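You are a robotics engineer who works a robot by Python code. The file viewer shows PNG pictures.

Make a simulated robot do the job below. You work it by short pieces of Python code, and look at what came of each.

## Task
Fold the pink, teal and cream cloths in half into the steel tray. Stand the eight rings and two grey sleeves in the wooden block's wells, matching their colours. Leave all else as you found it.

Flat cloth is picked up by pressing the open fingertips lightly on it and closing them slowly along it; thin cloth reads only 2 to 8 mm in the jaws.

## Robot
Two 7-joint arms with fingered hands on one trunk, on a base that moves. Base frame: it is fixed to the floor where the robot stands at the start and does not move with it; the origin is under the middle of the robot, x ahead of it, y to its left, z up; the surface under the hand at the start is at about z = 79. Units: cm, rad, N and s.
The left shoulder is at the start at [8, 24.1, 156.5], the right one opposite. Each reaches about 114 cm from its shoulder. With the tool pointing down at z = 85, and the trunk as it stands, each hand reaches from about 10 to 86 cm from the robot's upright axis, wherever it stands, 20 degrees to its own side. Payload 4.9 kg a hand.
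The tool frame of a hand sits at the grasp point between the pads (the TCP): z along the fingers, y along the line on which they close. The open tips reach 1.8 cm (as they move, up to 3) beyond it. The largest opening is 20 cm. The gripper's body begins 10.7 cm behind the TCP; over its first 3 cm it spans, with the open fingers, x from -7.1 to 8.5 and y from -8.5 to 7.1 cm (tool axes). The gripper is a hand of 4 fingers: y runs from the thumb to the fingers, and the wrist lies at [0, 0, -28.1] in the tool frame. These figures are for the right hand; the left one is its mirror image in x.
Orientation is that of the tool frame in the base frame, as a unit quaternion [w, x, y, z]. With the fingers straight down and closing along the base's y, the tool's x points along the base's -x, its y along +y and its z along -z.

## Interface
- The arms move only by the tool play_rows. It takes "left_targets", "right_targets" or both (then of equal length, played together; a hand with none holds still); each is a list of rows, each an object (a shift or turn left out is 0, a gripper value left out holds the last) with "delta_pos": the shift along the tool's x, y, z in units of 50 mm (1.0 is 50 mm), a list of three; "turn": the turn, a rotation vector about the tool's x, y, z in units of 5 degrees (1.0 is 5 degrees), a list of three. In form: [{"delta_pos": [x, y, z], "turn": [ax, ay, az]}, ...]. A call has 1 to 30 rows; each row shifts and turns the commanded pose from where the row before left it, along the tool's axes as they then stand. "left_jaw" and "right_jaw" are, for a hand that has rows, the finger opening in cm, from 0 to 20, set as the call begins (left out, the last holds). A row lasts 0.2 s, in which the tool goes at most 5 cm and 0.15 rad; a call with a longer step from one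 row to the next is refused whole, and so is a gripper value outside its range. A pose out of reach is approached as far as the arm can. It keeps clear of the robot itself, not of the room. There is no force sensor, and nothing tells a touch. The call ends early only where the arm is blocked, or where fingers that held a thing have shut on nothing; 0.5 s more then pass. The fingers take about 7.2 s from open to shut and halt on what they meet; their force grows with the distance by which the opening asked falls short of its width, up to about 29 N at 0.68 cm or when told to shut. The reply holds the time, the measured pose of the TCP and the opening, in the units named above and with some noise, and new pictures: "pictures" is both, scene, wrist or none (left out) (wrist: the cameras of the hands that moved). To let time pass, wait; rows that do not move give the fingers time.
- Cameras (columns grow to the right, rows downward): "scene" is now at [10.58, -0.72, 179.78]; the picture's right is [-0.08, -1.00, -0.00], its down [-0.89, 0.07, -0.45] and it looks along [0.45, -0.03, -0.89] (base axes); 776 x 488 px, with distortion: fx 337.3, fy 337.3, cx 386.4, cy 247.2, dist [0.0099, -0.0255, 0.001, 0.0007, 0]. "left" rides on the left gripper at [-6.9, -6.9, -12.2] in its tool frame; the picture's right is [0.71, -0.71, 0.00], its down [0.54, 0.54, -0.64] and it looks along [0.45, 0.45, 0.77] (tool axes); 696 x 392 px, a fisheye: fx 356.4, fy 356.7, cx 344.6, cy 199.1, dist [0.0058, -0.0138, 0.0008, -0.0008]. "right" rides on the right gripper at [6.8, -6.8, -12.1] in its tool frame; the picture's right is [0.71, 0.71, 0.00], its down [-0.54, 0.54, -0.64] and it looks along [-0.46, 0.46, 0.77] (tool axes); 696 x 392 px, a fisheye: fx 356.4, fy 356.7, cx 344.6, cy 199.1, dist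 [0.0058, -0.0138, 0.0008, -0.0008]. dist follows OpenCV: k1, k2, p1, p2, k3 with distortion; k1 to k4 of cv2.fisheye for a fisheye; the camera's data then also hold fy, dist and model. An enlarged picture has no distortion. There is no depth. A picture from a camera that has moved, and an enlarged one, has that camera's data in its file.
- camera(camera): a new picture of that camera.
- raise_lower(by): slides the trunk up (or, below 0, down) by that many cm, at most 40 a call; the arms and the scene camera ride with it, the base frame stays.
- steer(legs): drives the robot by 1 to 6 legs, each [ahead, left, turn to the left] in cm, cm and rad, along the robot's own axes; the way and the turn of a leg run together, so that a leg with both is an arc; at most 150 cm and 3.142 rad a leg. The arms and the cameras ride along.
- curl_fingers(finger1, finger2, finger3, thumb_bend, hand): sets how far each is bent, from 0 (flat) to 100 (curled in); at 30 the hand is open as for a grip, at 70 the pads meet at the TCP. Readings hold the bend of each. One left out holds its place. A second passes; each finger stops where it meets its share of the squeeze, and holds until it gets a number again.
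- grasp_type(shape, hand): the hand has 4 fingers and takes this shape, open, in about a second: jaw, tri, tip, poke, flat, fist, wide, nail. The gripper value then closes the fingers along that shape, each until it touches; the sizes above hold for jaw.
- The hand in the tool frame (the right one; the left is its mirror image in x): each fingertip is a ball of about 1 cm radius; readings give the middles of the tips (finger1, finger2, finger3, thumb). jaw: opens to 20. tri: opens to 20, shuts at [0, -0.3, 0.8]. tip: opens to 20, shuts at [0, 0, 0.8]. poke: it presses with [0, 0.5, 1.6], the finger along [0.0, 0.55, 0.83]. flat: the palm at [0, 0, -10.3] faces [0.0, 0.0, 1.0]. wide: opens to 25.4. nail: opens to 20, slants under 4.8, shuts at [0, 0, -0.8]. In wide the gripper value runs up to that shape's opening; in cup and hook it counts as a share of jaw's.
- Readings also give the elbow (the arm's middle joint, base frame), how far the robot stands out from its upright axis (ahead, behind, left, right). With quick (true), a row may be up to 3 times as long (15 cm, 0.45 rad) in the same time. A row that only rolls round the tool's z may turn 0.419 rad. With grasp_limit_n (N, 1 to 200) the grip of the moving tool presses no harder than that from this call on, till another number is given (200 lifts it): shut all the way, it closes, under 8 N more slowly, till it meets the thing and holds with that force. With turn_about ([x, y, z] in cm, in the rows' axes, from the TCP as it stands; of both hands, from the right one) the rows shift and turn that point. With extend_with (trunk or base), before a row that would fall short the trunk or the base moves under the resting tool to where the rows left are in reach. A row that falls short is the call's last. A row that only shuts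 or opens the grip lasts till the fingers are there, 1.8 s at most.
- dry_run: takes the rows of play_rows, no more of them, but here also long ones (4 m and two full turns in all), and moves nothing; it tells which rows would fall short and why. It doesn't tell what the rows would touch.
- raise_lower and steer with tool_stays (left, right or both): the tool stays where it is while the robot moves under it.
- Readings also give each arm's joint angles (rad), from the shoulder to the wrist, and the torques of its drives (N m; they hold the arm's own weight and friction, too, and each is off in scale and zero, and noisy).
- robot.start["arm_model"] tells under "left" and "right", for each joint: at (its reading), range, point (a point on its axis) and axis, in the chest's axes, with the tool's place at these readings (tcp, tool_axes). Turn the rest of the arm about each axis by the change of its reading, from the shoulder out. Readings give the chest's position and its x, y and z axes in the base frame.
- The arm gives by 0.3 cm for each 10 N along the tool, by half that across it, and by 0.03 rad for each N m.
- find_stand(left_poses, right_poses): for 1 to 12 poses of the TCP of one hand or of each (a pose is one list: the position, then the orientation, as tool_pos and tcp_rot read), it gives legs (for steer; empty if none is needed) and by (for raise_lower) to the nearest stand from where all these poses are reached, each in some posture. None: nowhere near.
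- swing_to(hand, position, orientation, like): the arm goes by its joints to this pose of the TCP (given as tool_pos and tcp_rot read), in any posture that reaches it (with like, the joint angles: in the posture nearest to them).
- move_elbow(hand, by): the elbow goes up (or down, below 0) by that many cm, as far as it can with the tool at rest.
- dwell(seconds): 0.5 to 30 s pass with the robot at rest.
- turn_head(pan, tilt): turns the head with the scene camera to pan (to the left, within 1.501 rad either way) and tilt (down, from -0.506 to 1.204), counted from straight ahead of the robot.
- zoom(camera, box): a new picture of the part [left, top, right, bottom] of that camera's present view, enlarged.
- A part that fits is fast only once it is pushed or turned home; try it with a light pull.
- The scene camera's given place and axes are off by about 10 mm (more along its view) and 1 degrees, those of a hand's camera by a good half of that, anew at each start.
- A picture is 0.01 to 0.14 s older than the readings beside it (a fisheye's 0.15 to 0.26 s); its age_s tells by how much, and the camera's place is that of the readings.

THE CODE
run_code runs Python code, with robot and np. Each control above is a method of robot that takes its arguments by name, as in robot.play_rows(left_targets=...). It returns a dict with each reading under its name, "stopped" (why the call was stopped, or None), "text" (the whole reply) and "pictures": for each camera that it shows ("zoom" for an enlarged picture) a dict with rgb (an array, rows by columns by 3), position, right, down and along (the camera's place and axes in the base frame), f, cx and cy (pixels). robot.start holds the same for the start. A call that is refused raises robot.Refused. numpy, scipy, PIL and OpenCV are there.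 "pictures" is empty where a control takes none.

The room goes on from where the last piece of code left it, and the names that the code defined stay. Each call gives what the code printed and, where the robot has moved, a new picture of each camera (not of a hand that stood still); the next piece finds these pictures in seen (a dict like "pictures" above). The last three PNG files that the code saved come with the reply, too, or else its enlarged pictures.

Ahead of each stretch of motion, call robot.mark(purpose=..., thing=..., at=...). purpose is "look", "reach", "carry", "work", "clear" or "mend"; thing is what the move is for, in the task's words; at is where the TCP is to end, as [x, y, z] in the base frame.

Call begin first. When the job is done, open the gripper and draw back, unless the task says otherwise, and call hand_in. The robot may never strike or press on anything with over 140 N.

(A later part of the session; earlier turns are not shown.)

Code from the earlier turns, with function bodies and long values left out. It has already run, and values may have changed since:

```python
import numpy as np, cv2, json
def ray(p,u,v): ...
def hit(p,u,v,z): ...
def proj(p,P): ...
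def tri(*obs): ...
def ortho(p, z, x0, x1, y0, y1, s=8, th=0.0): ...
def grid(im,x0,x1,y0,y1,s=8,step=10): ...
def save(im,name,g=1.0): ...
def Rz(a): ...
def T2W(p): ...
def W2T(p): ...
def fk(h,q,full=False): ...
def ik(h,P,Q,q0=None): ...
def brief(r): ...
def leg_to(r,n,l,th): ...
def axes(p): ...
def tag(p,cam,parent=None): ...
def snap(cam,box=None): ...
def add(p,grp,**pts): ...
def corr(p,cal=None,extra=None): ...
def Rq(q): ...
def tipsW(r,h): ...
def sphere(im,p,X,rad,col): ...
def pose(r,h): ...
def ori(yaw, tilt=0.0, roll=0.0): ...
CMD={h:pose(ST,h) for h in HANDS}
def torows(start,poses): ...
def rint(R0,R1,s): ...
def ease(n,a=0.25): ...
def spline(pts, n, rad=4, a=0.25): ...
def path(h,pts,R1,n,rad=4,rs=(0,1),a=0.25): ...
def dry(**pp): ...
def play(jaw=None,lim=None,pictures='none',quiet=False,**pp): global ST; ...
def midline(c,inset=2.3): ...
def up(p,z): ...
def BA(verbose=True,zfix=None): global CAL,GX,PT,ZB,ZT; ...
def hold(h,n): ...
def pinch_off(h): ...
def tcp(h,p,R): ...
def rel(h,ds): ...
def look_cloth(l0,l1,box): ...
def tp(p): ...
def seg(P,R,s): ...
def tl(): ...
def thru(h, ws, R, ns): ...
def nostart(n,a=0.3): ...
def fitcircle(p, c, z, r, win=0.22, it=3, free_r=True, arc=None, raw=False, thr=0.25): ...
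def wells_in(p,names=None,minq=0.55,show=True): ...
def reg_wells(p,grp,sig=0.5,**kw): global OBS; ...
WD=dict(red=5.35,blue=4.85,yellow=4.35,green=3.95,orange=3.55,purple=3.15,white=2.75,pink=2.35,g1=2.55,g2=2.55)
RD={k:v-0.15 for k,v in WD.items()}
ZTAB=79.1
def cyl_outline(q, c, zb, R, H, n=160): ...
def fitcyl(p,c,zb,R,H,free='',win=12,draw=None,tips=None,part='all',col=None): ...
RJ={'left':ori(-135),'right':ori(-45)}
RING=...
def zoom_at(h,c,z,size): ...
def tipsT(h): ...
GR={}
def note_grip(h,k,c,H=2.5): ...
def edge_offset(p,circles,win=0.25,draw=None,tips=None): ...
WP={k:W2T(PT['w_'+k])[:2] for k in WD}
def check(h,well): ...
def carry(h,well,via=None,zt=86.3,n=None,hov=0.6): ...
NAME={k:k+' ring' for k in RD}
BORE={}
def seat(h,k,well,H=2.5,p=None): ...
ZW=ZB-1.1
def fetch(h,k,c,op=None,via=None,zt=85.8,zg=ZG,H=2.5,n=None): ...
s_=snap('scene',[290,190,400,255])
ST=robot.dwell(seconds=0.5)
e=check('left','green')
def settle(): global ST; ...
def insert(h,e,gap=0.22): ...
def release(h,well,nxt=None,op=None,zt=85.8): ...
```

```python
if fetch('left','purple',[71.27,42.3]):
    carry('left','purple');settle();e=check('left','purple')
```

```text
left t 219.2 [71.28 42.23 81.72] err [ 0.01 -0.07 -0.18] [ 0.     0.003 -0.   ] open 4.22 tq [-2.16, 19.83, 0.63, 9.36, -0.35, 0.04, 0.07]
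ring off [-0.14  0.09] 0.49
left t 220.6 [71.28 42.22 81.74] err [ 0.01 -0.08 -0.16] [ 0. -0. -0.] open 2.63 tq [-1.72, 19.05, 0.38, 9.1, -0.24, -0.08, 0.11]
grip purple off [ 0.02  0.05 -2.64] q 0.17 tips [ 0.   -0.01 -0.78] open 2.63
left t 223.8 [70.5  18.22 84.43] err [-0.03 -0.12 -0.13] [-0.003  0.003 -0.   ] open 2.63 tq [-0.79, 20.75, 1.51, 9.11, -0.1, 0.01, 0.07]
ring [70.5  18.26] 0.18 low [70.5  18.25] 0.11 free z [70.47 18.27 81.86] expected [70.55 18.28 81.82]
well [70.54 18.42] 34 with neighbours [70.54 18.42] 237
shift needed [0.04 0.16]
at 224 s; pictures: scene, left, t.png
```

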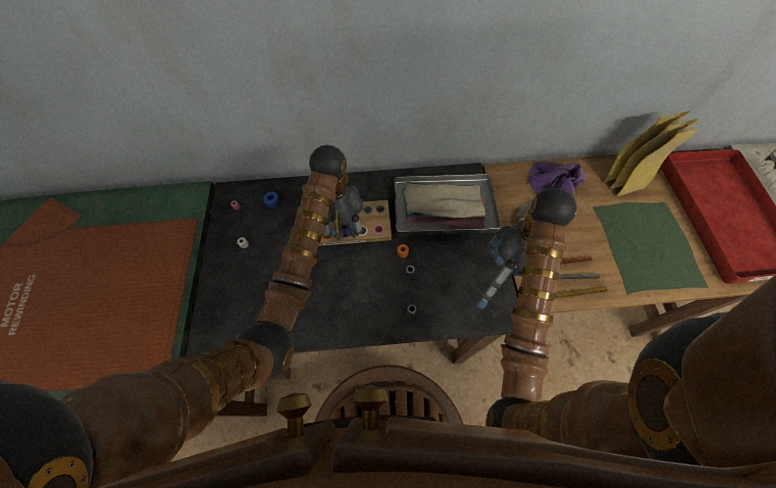

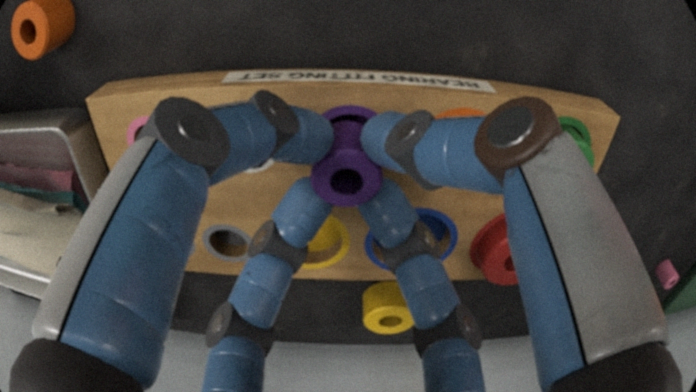

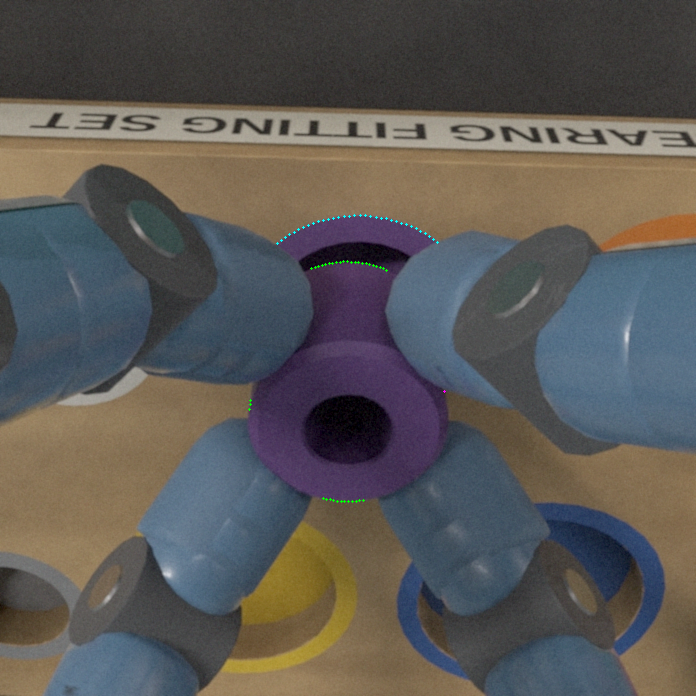

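```python
def bore_check(h):
    g=GR[h];P,R=pose(ST,h);b=P+g['off'];k=g['k'];p=zoom_at(h,b,b[2]+g['H']/2,max(9,g['H']+6))
    f=fitcircle(p,b,b[2]+g['H'],BORE[k],win=0.3);print('bore at',None if f is None else (f[0].round(2),round(2*f[1],2),round(f[2],2)));return f
bore_check('left')
if insert('left',e):
    release('left','purple',RING['yellow'])
    if fetch('left','yellow',[86.1,21.95],op=5.5):
        carry('left','yellow');settle();e=check('left','yellow');bore_check('left')
```

```text
bore at (array([70.53, 18.27]), np.float64(1.3), 0.87)
left t 225.7 [70.57 18.42 83.19] err [ 0.   -0.09  0.01] [-0.003  0.003 -0.   ] open 2.63 tq [-1.6, 19.02, 1.12, 7.6, -0.24, 0.15, 0.09]
z lag 0.11 tips moved -0.01 slip in hand [-0.02 -0.02]
left t 227.9 [71.55 18.65 85.69] err [ 0.01 -0.07 -0.11] [-0.004  0.004 -0.   ] open 3.92 tq [-1.99, 21.1, 1.46, 9.27, -0.07, -0.23, 0.17]
seat purple top 82.67 side off [-0.   -0.02] bore 1.3 0.88 357
left t 230.0 [86.09 21.84 81.83] err [-0.01 -0.11 -0.07] [-0.004  0.004 -0.   ] open 5.59 tq [-1.48, 29.72, 0.87, 9.45, -0.31, 0.02, 0.02]
ring off [-0.21  0.13] 0.39
left t 231.9 [86.08 21.83 81.85] err [-0.02 -0.12 -0.05] [-0.004  0.002 -0.   ] open 3.77 tq [-1.39, 30.31, 1.08, 8.88, -0.23, 0.0, 0.11]
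grip yellow off [ 0.16  0.02 -2.75] q 0.37 tips [ 0.09  0.   -0.77] open 3.77
left t 234.6 [77.14 15.74 84.6 ] err [ 0.01 -0.11 -0.07] [-0.004  0.002 -0.   ] open 3.77 tq [-1.35, 25.0, 0.52, 8.98, -0.19, -0.15, 0.04]
ring [77.32 15.77] 0.37 low [77.32 15.76] 0.13 free z [77.31 15.77 81.87] expected [77.31 15.77 81.85]
well [77.3  15.91] 38 with neighbours [77.3  15.91] 238
shift needed [-0.03  0.14]
bore at (array([77.33, 15.77]), np.float64(1.83), 0.91)
at 235 s; pictures: scene, left, in.png, seat.png, t.png
```

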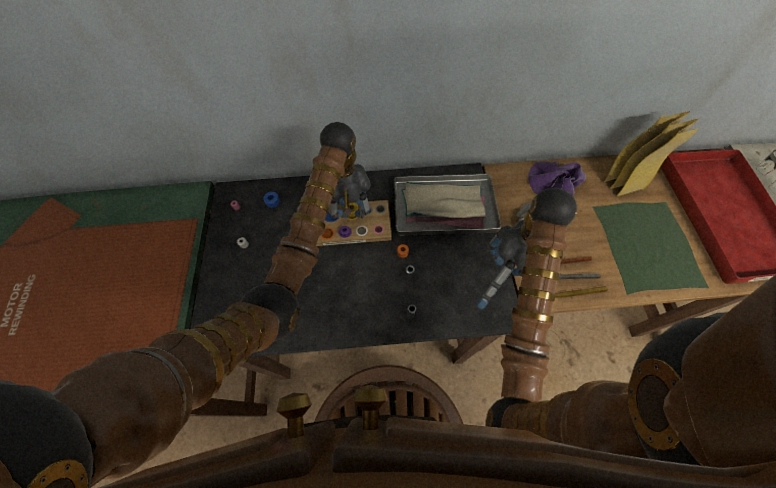

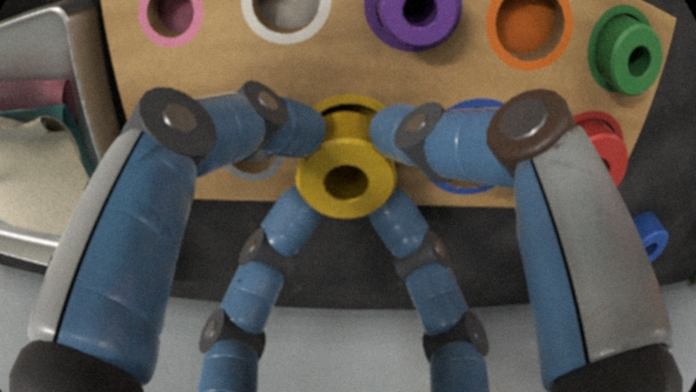

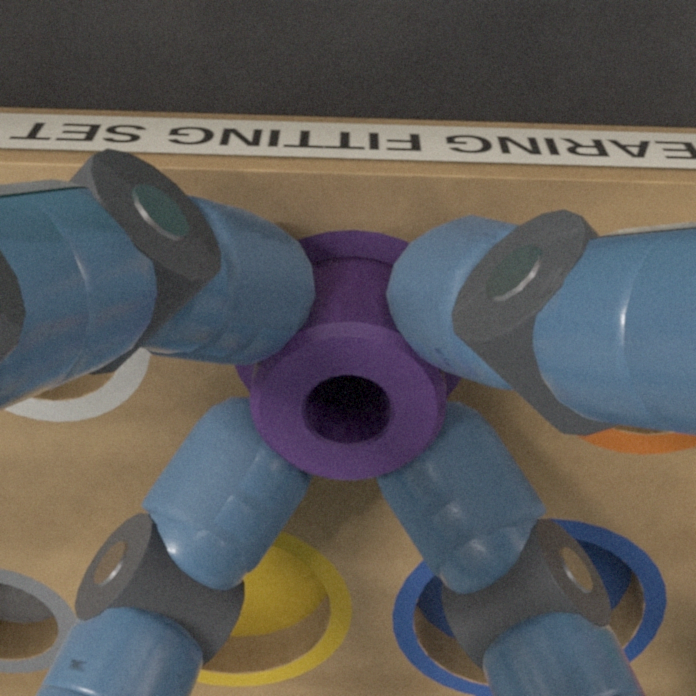

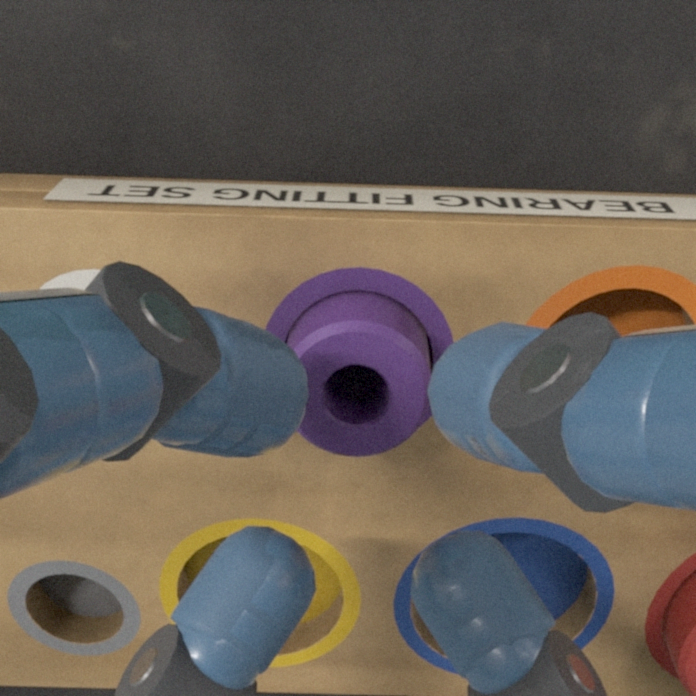

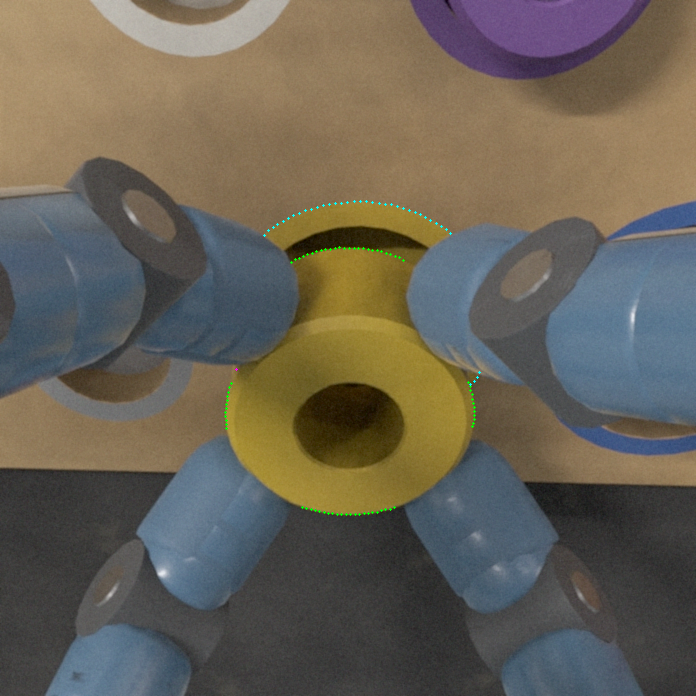

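```python
def carry(h,well,via=None,zt=86.3,n=None,hov=0.6):
    g=GR[h];P0=CMD[h][0];err=pose(ST,h)[0]-P0;err[2]=0
    E=np.r_[WP[well]+[0,0.03*(h=='left')],ZB+hov]-g['off']-err
    pts=[up(P0,zt)]+([up(v,zt) for v in via] if via else [])+[up(E,zt),E]
    L=sum(np.linalg.norm(b_-a_) for a_,b_ in zip([P0]+pts[:-1],pts));n=n or int(np.clip(5+L/3.2,9,24))
    pl=path(h,pts,RJ[h],n,rad=2.2,a=0.35)
    r=robot.dry_run(**{h+'_targets':torows(CMD[h],pl)})
    assert r['text'].startswith('every row'),r['text']
    robot.mark(purpose='carry',thing=NAME[g['k']],at=T2W(E-[0,0,1.5]).tolist())
    play(**{h:pl})
if insert('left',e):
    release('left','yellow',RING['blue'])
    if fetch('left','blue',[85.78,41.78]):
        carry('left','blue');settle();e=check('left','blue');bore_check('left')
```

```text
left t 236.5 [77.08 15.85 83.19] err [-0.02 -0.16 -0.07] [-0.003  0.003 -0.   ] open 3.77 tq [-2.33, 24.51, 1.28, 8.92, -0.16, -0.02, 0.07]
z lag 0.0 tips moved 0.05 slip in hand [-0.01  0.02]
left t 238.8 [77.4  16.82 85.68] err [-0.02 -0.13 -0.12] [-0.004  0.002 -0.   ] open 5.18 tq [-2.05, 25.29, 1.48, 9.12, -0.28, -0.13, 0.09]
seat yellow top 82.66 side off [-0.01 -0.06] bore 1.82 0.93 327
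left t 241.9 [85.82 41.7  81.77] err [ 0.04 -0.08 -0.13] [-0.006  0.003 -0.   ] open 6.03 tq [-1.41, 28.14, 0.69, 9.33, -0.25, 0.12, 0.04]
ring off [0.02 0.06] 0.87
left t 243.4 [85.81 41.7  81.76] err [ 0.03 -0.08 -0.14] [-0.006  0.003 -0.   ] open 4.29 tq [-1.29, 28.86, 1.05, 9.62, -0.29, -0.1, 0.12]
grip blue off [ 0.05  0.06 -2.66] q 0.41 tips [-0.01  0.02 -0.79] open 4.29
left t 246.4 [77.31 22.19 84.48] err [-0.02 -0.12 -0.1 ] [-0.003  0.003 -0.   ] open 4.29 tq [-1.6, 24.92, 1.27, 9.45, -0.18, -0.01, 0.14]
ring [77.35 22.27] 0.4 low [77.34 22.26] 0.14 free z [77.34 22.27 81.86] expected [77.38 22.27 81.85]
well [77.4  22.31] 43 with neighbours [77.4  22.31] 203
shift needed [0.05 0.04]
bore at (array([77.33, 22.27]), np.float64(2.06), 0.93)
at 247 s; pictures: scene, left, in.png, seat.png, t.png
```

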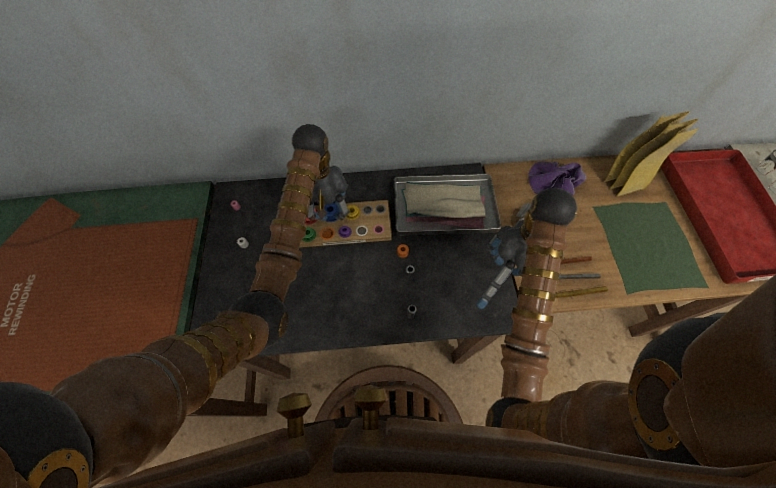

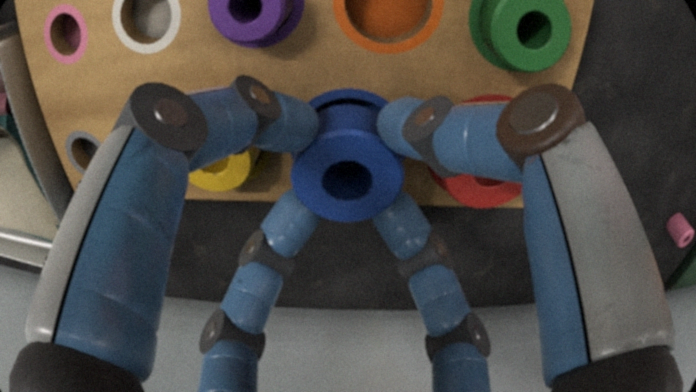

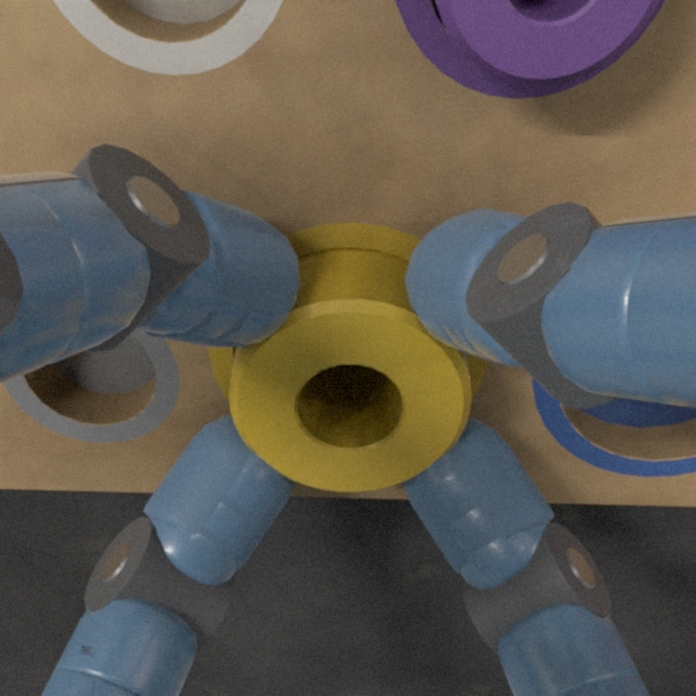

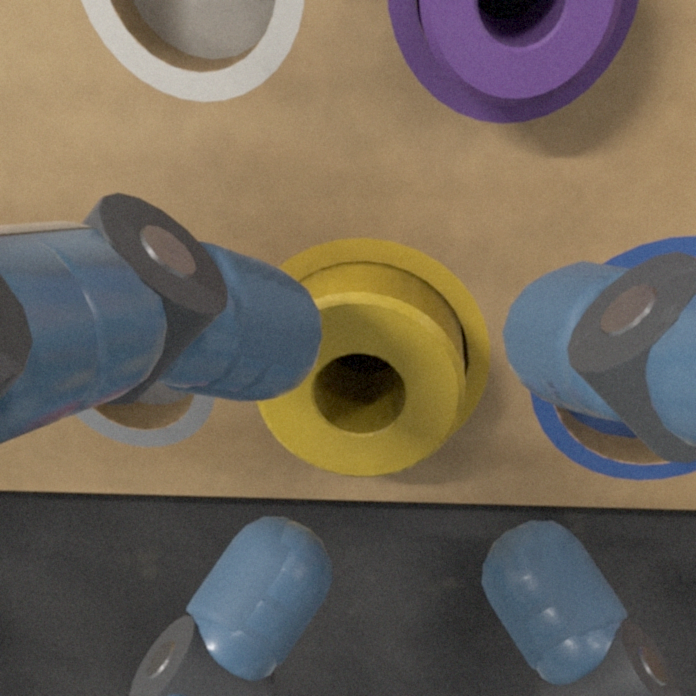

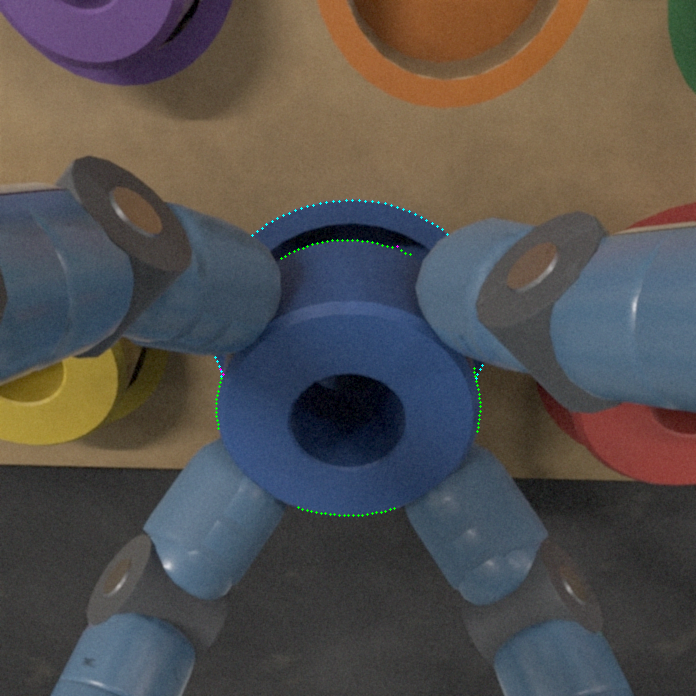

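```python
robot.mark(purpose='carry',thing='blue ring',at=T2W([77.38,22.35,83.1]).tolist())
if insert('left',e): release('left','blue',RING['white'])
```

```text
left t 248.3 [77.34 22.26 83.2 ] err [-0.05 -0.08  0.03] [-0.003  0.003 -0.   ] open 4.29 tq [-2.58, 23.45, 0.5, 8.28, 0.07, 0.1, 0.19]
z lag 0.1 tips moved -0.02 slip in hand [ 0.02 -0.  ]
left t 250.6 [77.11 23.2  85.71] err [-0.04 -0.12 -0.09] [-0.004  0.002 -0.   ] open 5.74 tq [-1.39, 23.88, 0.68, 8.9, -0.32, -0.14, 0.02]
seat blue top 82.79 side off [-0.   -0.02] bore 2.05 0.93 263
at 251 s; pictures: scene, left, in.png, seat.png
```

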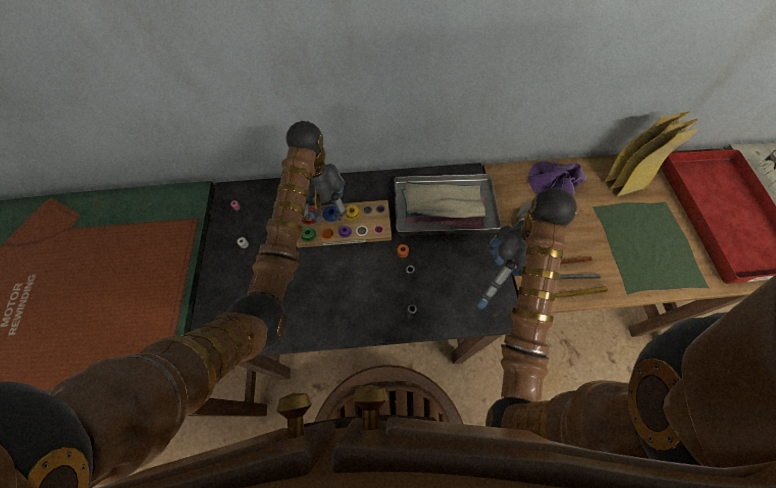

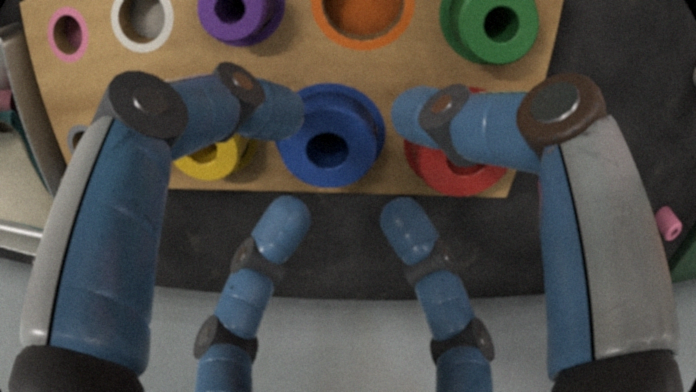

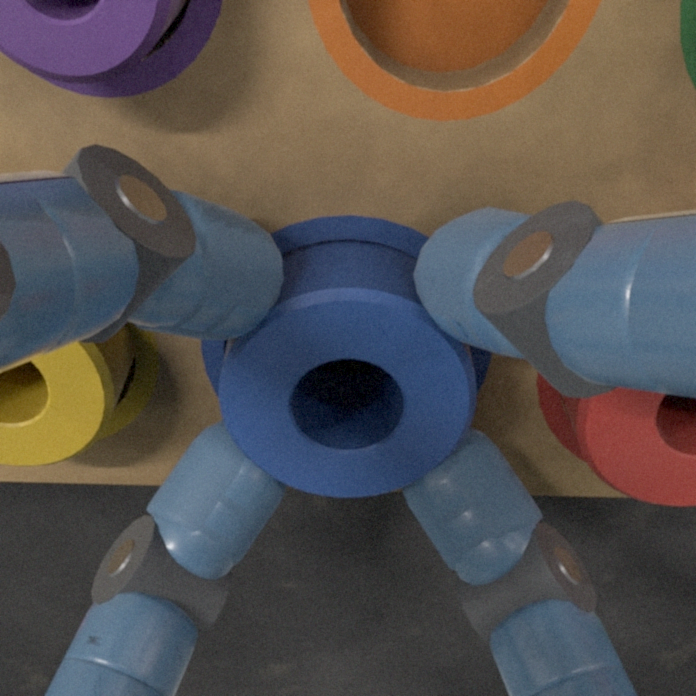

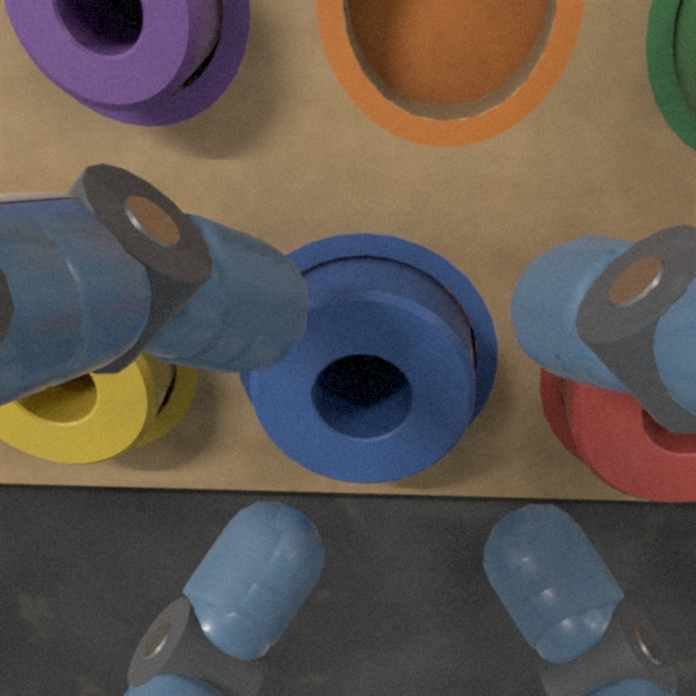

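```python
BORE['white']=0.56
if fetch('left','white',RING['white']):
    carry('left','white'); settle(); e=check('left','white'); bore_check('left')
```

```text
left t 253.7 [70.67 49.69 81.76] err [-0.05 -0.11 -0.14] [-0.006  0.003 -0.   ] open 3.85 tq [-1.41, 19.89, 0.63, 8.95, -0.23, 0.02, 0.1]
ring off [0.01 0.14] 0.66
left t 255.2 [70.68 49.7  81.67] err [-0.04 -0.1  -0.23] [-0.006  0.003 -0.   ] open 1.96 tq [-1.6, 19.79, 0.68, 9.38, -0.3, -0.07, 0.07]
grip white off [ 0.07 -0.03 -2.57] q 0.12 tips [ 0.02 -0.02 -0.8 ] open 1.96
left t 259.4 [70.35 13.16 84.37] err [-0.07 -0.2  -0.12] [-0.003  0.003 -0.   ] open 2.0 tq [-1.67, 21.16, 1.08, 9.29, -0.11, -0.01, 0.1]
ring [70.43 13.17] 0.14 low [70.43 13.18] 0.07 free z [70.4  13.18 81.86] expected [70.43 13.15 81.81]
well [70.44 13.24] 31 with neighbours [70.45 13.25] 156
shift needed [0.01 0.08]
bore at (array([70.45, 13.18]), np.float64(1.13), 0.9)
at 260 s; pictures: scene, left, t.png
```

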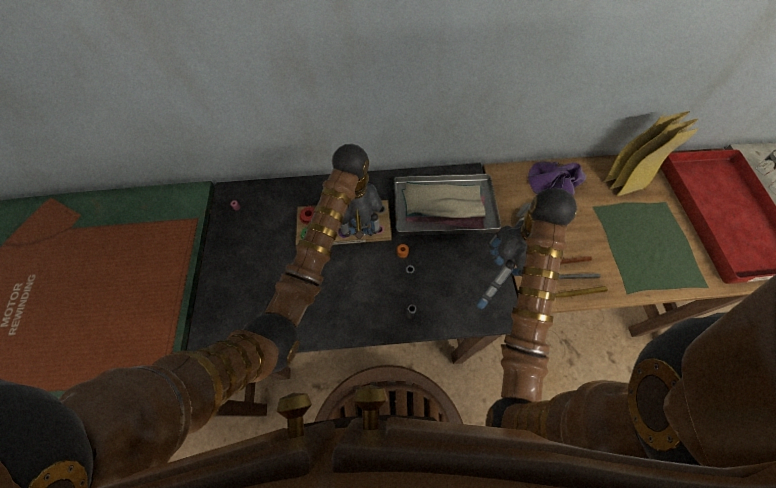

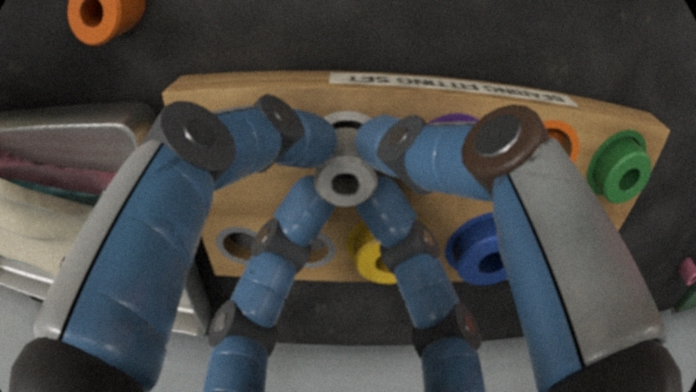

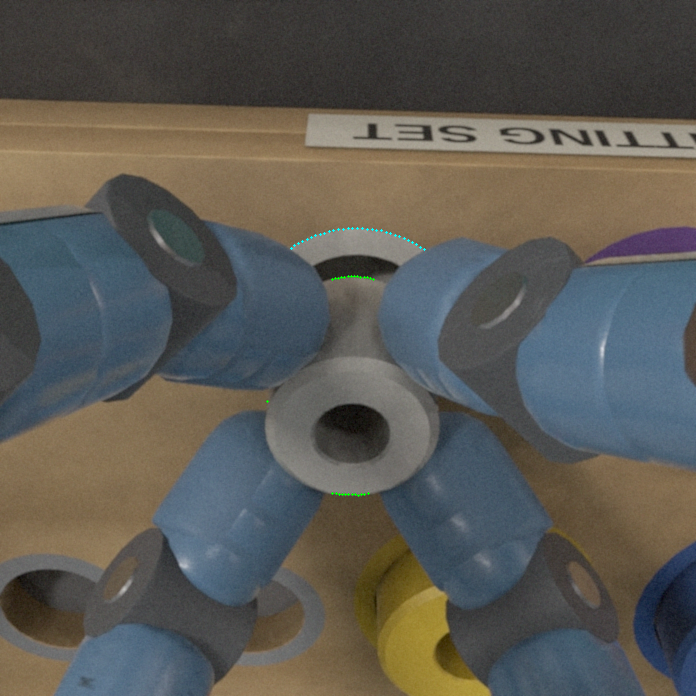

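```python
e=np.array([0.01,0.07])
if insert('left',e): release('left','white',RING['pink'])
```

```text
left t 261.3 [70.42 13.3  83.23] err [-0.01 -0.13  0.11] [-0.003  0.003 -0.   ] open 2.0 tq [-2.52, 19.95, 0.69, 7.72, 0.19, 0.4, 0.04]
z lag 0.22 tips moved -0.02 slip in hand [ 0.   -0.01]
at 261 s; pictures: scene, left, in.png
```

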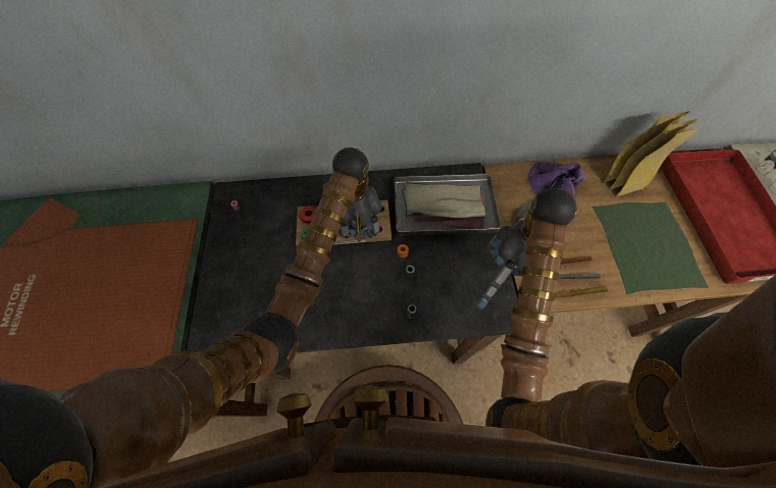

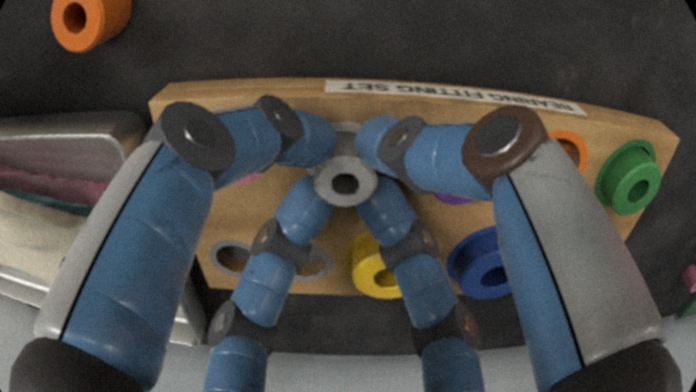

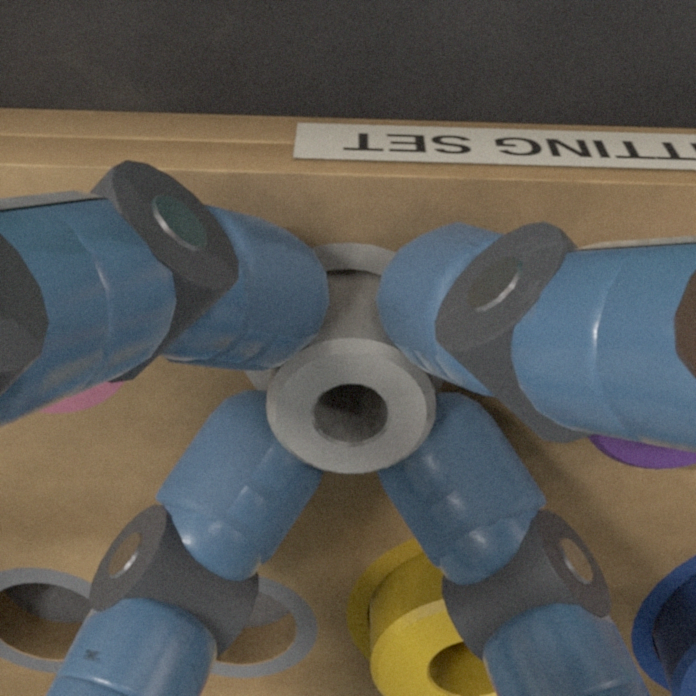

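```python
release('left','white',RING['pink'])
```

```text
left t 263.6 [70.75 14.25 85.75] err [-0.02 -0.13 -0.05] [-0.004  0.002 -0.   ] open 3.48 tq [-2.05, 22.57, 0.71, 8.8, -0.23, -0.16, 0.03]
seat white top 82.91 side off [0.   0.02] bore 1.09 0.57 213
at 264 s; pictures: scene, left, seat.png
```

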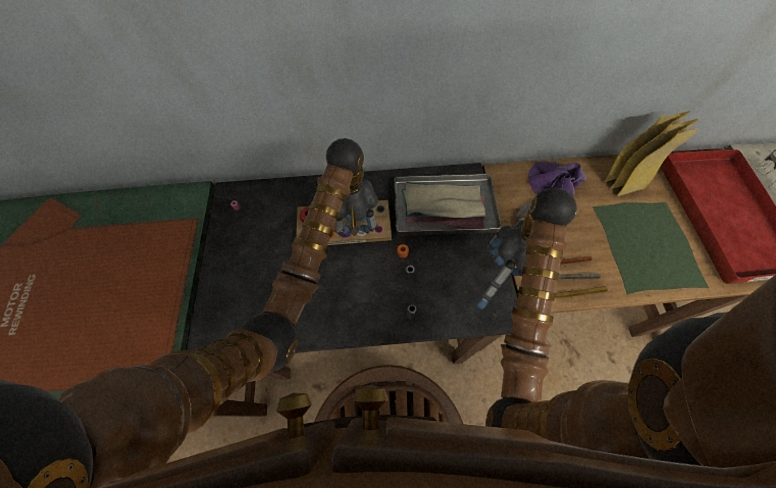

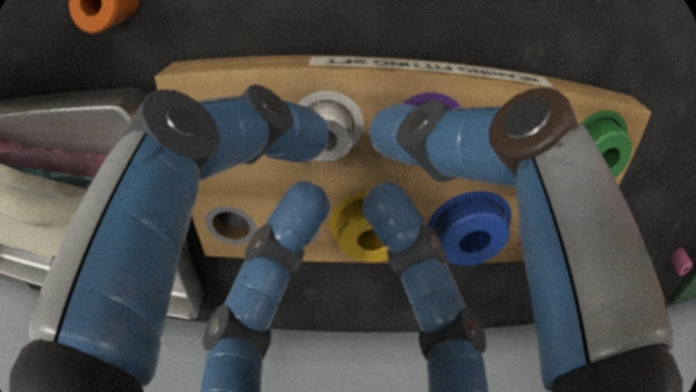

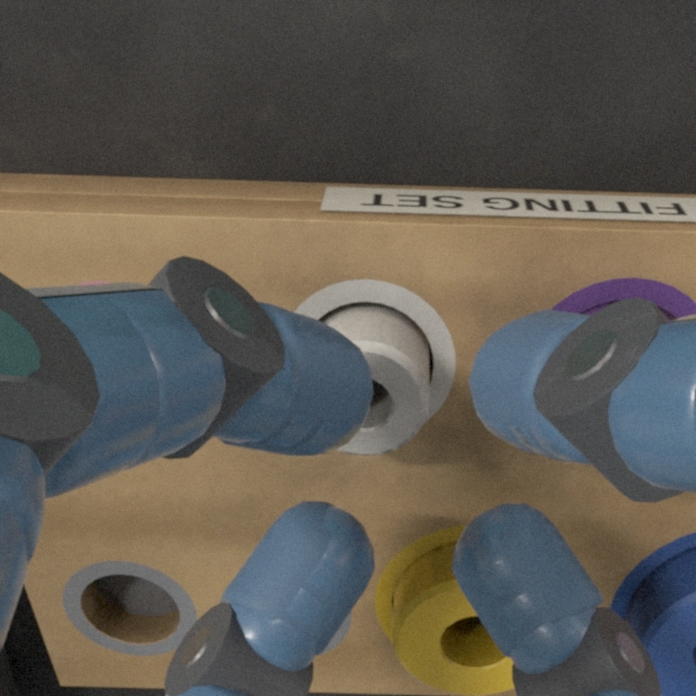

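```python
if fetch('left','pink',[84.82,53.45],zg=82.05):
    carry('left','pink'); settle(); e=check('left','pink'); bore_check('left')
```

```text
left t 267.7 [84.83 53.38 81.89] err [ 0.01 -0.07 -0.16] [-0.003  0.    -0.   ] open 3.44 tq [-1.87, 28.58, 0.91, 9.34, -0.28, -0.08, 0.16]
ring off [0.02 0.09] 0.8
left t 269.2 [84.83 53.38 81.91] err [ 0.01 -0.07 -0.14] [-0.003 -0.003 -0.   ] open 1.37 tq [-1.72, 28.53, 1.11, 9.17, -0.25, -0.03, 0.15]
grip pink off [-0.01 -0.08 -2.81] q 0.08 tips [-0.02 -0.01 -0.89] open 1.37
left t 274.4 [70.32  8.09 84.65] err [-0.04 -0.11 -0.08] [-0.006  0.    -0.   ] open 1.44 tq [-0.82, 23.13, 1.58, 9.38, -0.19, -0.16, 0.08]
ring [70.33  8.04] 0.08 low [70.33  8.03] 0.07 free z [70.27  8.04 81.96] expected [70.32  8.05 81.86]
well [70.36  8.05] 35 with neighbours [70.38  8.06] 197
shift needed [0.03 0.  ]
bore at (array([70.38,  8.07]), np.float64(0.94), 0.9)
at 275 s; pictures: scene, left, t.png
```

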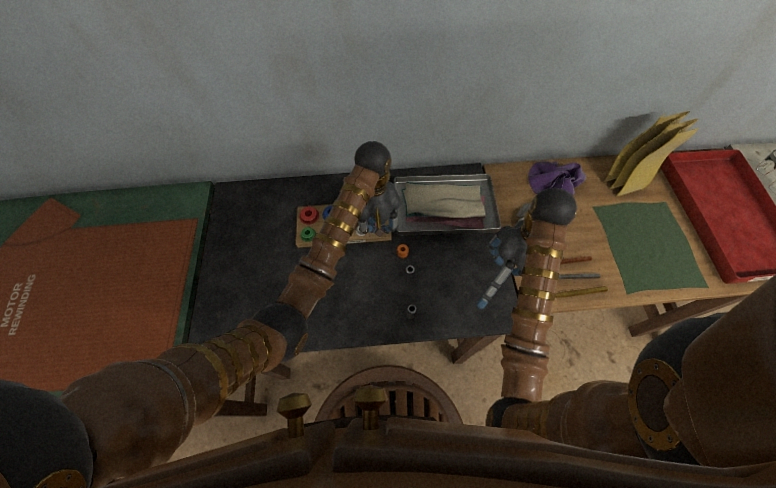

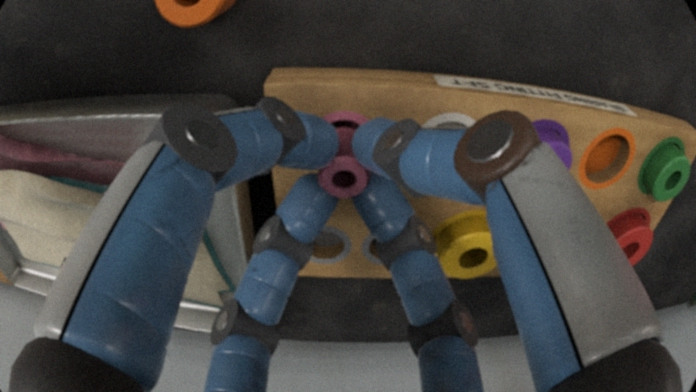

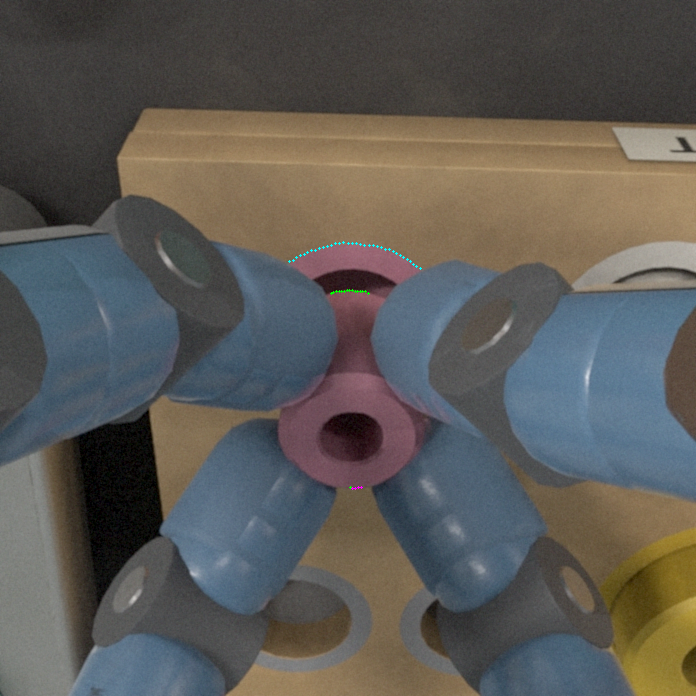

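```python
e=np.array([0.015,0.0])
if insert('left',e): release('left','pink',RING['orange'])
```

```text
left t 276.2 [70.35  8.16 83.29] err [-0.01 -0.03 -0.02] [-0.006  0.    -0.   ] open 1.44 tq [-1.39, 22.15, 1.7, 9.23, -0.26, 0.01, 0.0]
z lag 0.04 tips moved 0.0 slip in hand [-0. -0.]
left t 278.4 [69.54  7.5  85.79] err [-0.06 -0.03 -0.01] [-0.004 -0.001 -0.   ] open 3.15 tq [-1.32, 23.05, 1.56, 8.91, -0.22, -0.12, 0.14]
seat pink top 82.72 side off [-0.    0.08] bore 0.96 0.85 179
at 278 s; pictures: scene, left, in.png, seat.png
```

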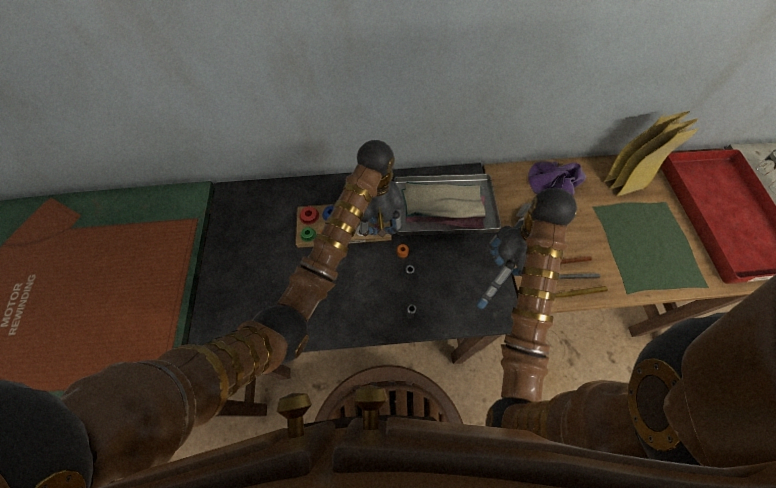

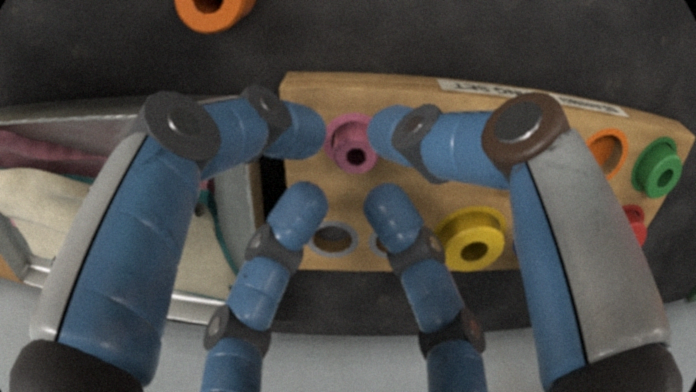

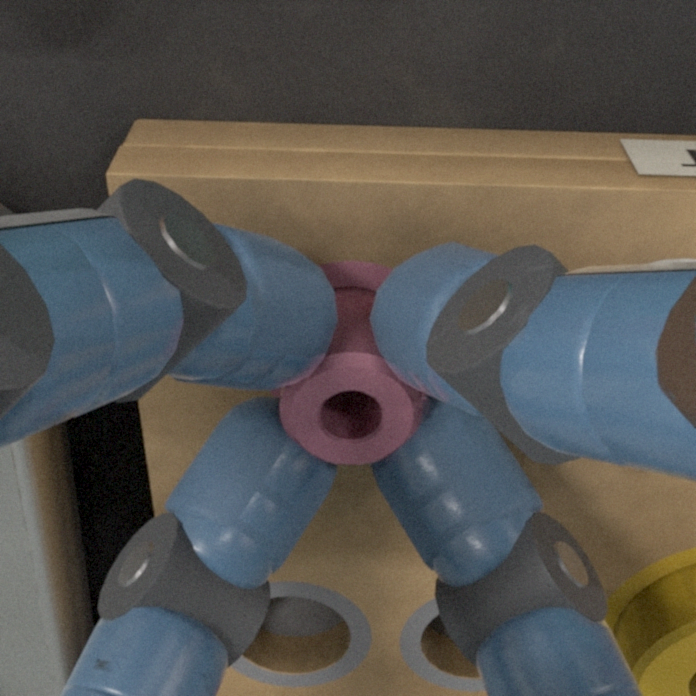

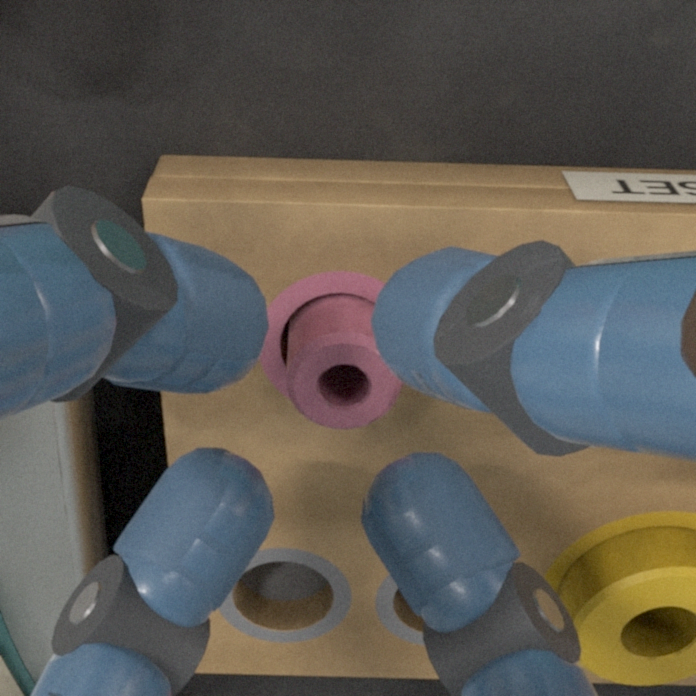

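```python
p=zoom_at('left',RING['orange'],ZTAB+1.2,9);im=p['rgb'].copy()
x,ql=fitcyl(p,RING['orange'],ZTAB,RD['orange']/2-0.01,2.5,draw=im,win=16);print('orange',x.round(2),ql)
ps=snap('scene',[365,235,455,325]);im=ps['rgb'].copy()
print('orange scene',fitcyl(ps,RING['orange'],ZTAB,RD['orange']/2-0.01,2.5,draw=im,win=12))
for c in ([43.35,1.8],[54.8,0.6]):
    print(fitcyl(ps,c,ZTAB,1.2,5.7,free='rh',draw=im,win=10))
save(ps['rgb'],'a.png',0.5);save(im,'b.png',0.5)
print(W2T(corr(ps)['position']))
```

```text
orange [62.51  1.4  79.1   1.69  2.5 ] 1.0
orange scene (array([62.61963152,  1.45961835, 79.1       ,  1.69      ,  2.5       ]), 1.0)
(array([43.44826271,  1.61351707, 79.1       ,  1.19824429,  4.45528732]), 0.75)
(array([54.67484942,  0.5220061 , 79.1       ,  1.20288343,  4.80422354]), 0.73)
[ 18.98209578   9.99254899 171.49776367]
at 278 s; pictures: a.png, b.png
```

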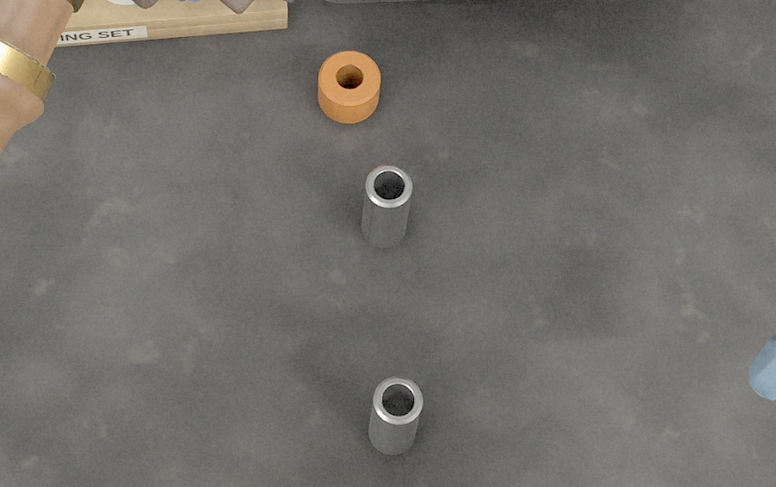

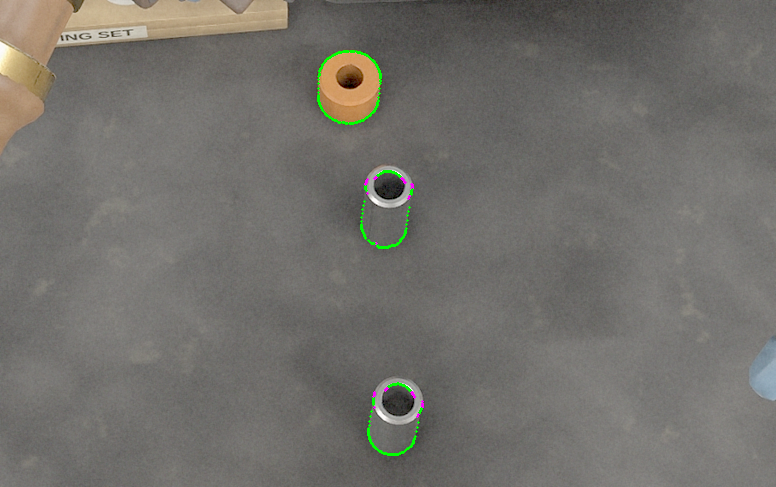

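```python
SL={'far':np.array([54.67,0.52]),'near':np.array([43.45,1.61])}
o=W2T(corr(ps)['position'])
for k,c in SL.items():
    for zt in (84.5,):
        f=fitcircle(ps,c,zt,0.8,win=0.25)
        v=(f[0]-o[:2])/(o[2]-zt);dz=float((f[0]-c)@v/(v@v))
        print(k,f,'top',zt+dz,'H',zt+dz-ZTAB,(f[0]-v*dz-c).round(2))
    print(fitcyl(ps,c,ZTAB,1.2,5.6,free='h',win=3))
p=snap('scene',[395,255,425,285]);save(p['rgb'],'a.png',0.5)
```

```text
far (array([54.82687583,  0.49475854]), np.float64(0.799456985321944), 1.0) top 84.87093807750215 H 5.7709380775021515 [0.   0.02]
(array([54.66975619,  0.53418963, 79.1       ,  1.2       ,  5.66420904]), 0.91)
near (array([43.55583186,  1.5798806 ]), np.float64(0.7990168436019985), 1.0) top 84.86804377951778 H 5.768043779517782 [0.   0.01]
(array([43.44979038,  1.60692246, 79.1       ,  1.2       ,  5.64058631]), 0.98)
at 278 s; pictures: a.png
```

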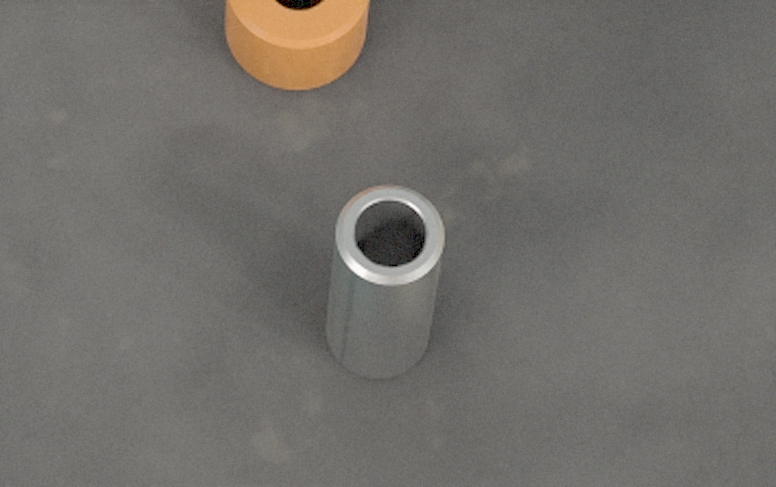

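```python
p=snap('scene',[365,205,445,265]);im=p['rgb'].copy();q=corr(p)
for z,col in ((81.5,(255,0,0)),):
    for n_ in (66,67,68):
        uv=proj(q,np.array([T2W([n_,l,z]) for l in np.linspace(4,-10,15)]))
        for u in uv: cv2.circle(im,(int(u[0]),int(u[1])),2,col,-1)
save(im,'a.png',0.6)
```

```text
at 278 s; pictures: a.png
```

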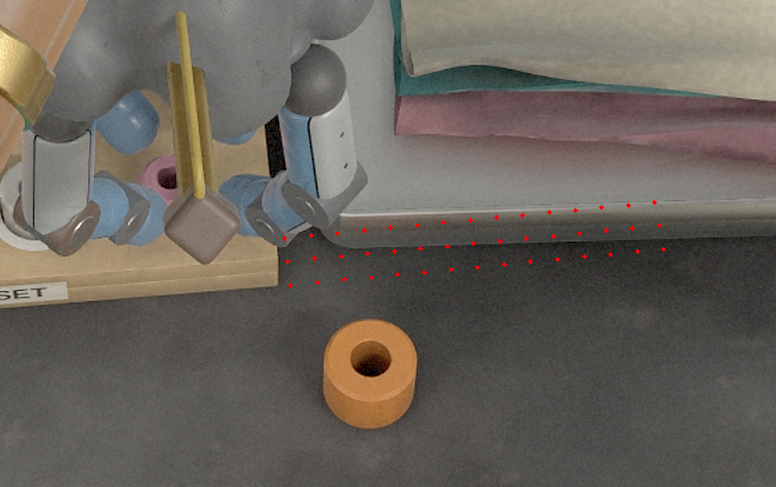

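```python
if fetch('left','orange',[62.55,1.43],op=4.5,zg=82.0):
    carry('left','orange',zt=86.6); settle(); e=check('left','orange'); bore_check('left')
```

```text
left t 280.5 [62.52  1.36 81.98] err [-0.03 -0.07 -0.02] [-0.004  0.002 -0.   ] open 4.51 tq [-1.7, 21.05, 1.01, 9.01, -0.17, 0.08, 0.16]
ring off [0.13 0.06] 0.72
left t 281.8 [62.54  1.39 81.93] err [-0.01 -0.04 -0.07] [-0.006  0.    -0.   ] open 2.85 tq [-1.88, 21.01, 0.99, 9.11, -0.2, -0.15, 0.09]
grip orange off [ 0.03  0.07 -2.83] q 0.27 tips [ 0.02  0.04 -0.81] open 2.85
left t 285.1 [70.64 23.81 84.7 ] err [ 0.01  0.03 -0.05] [-0.007  0.002 -0.   ] open 2.92 tq [-1.74, 20.03, 0.38, 8.81, -0.24, -0.04, 0.04]
ring [70.69 23.87] 0.27 low [70.7  23.85] 0.12 free z [70.7  23.87 81.86] expected [70.67 23.87 81.87]
well [70.62 23.81] 37 with neighbours [70.62 23.81] 105
shift needed [-0.07 -0.06]
bore at (array([70.68, 23.87]), np.float64(1.49), 0.82)
at 286 s; pictures: scene, left, t.png
```

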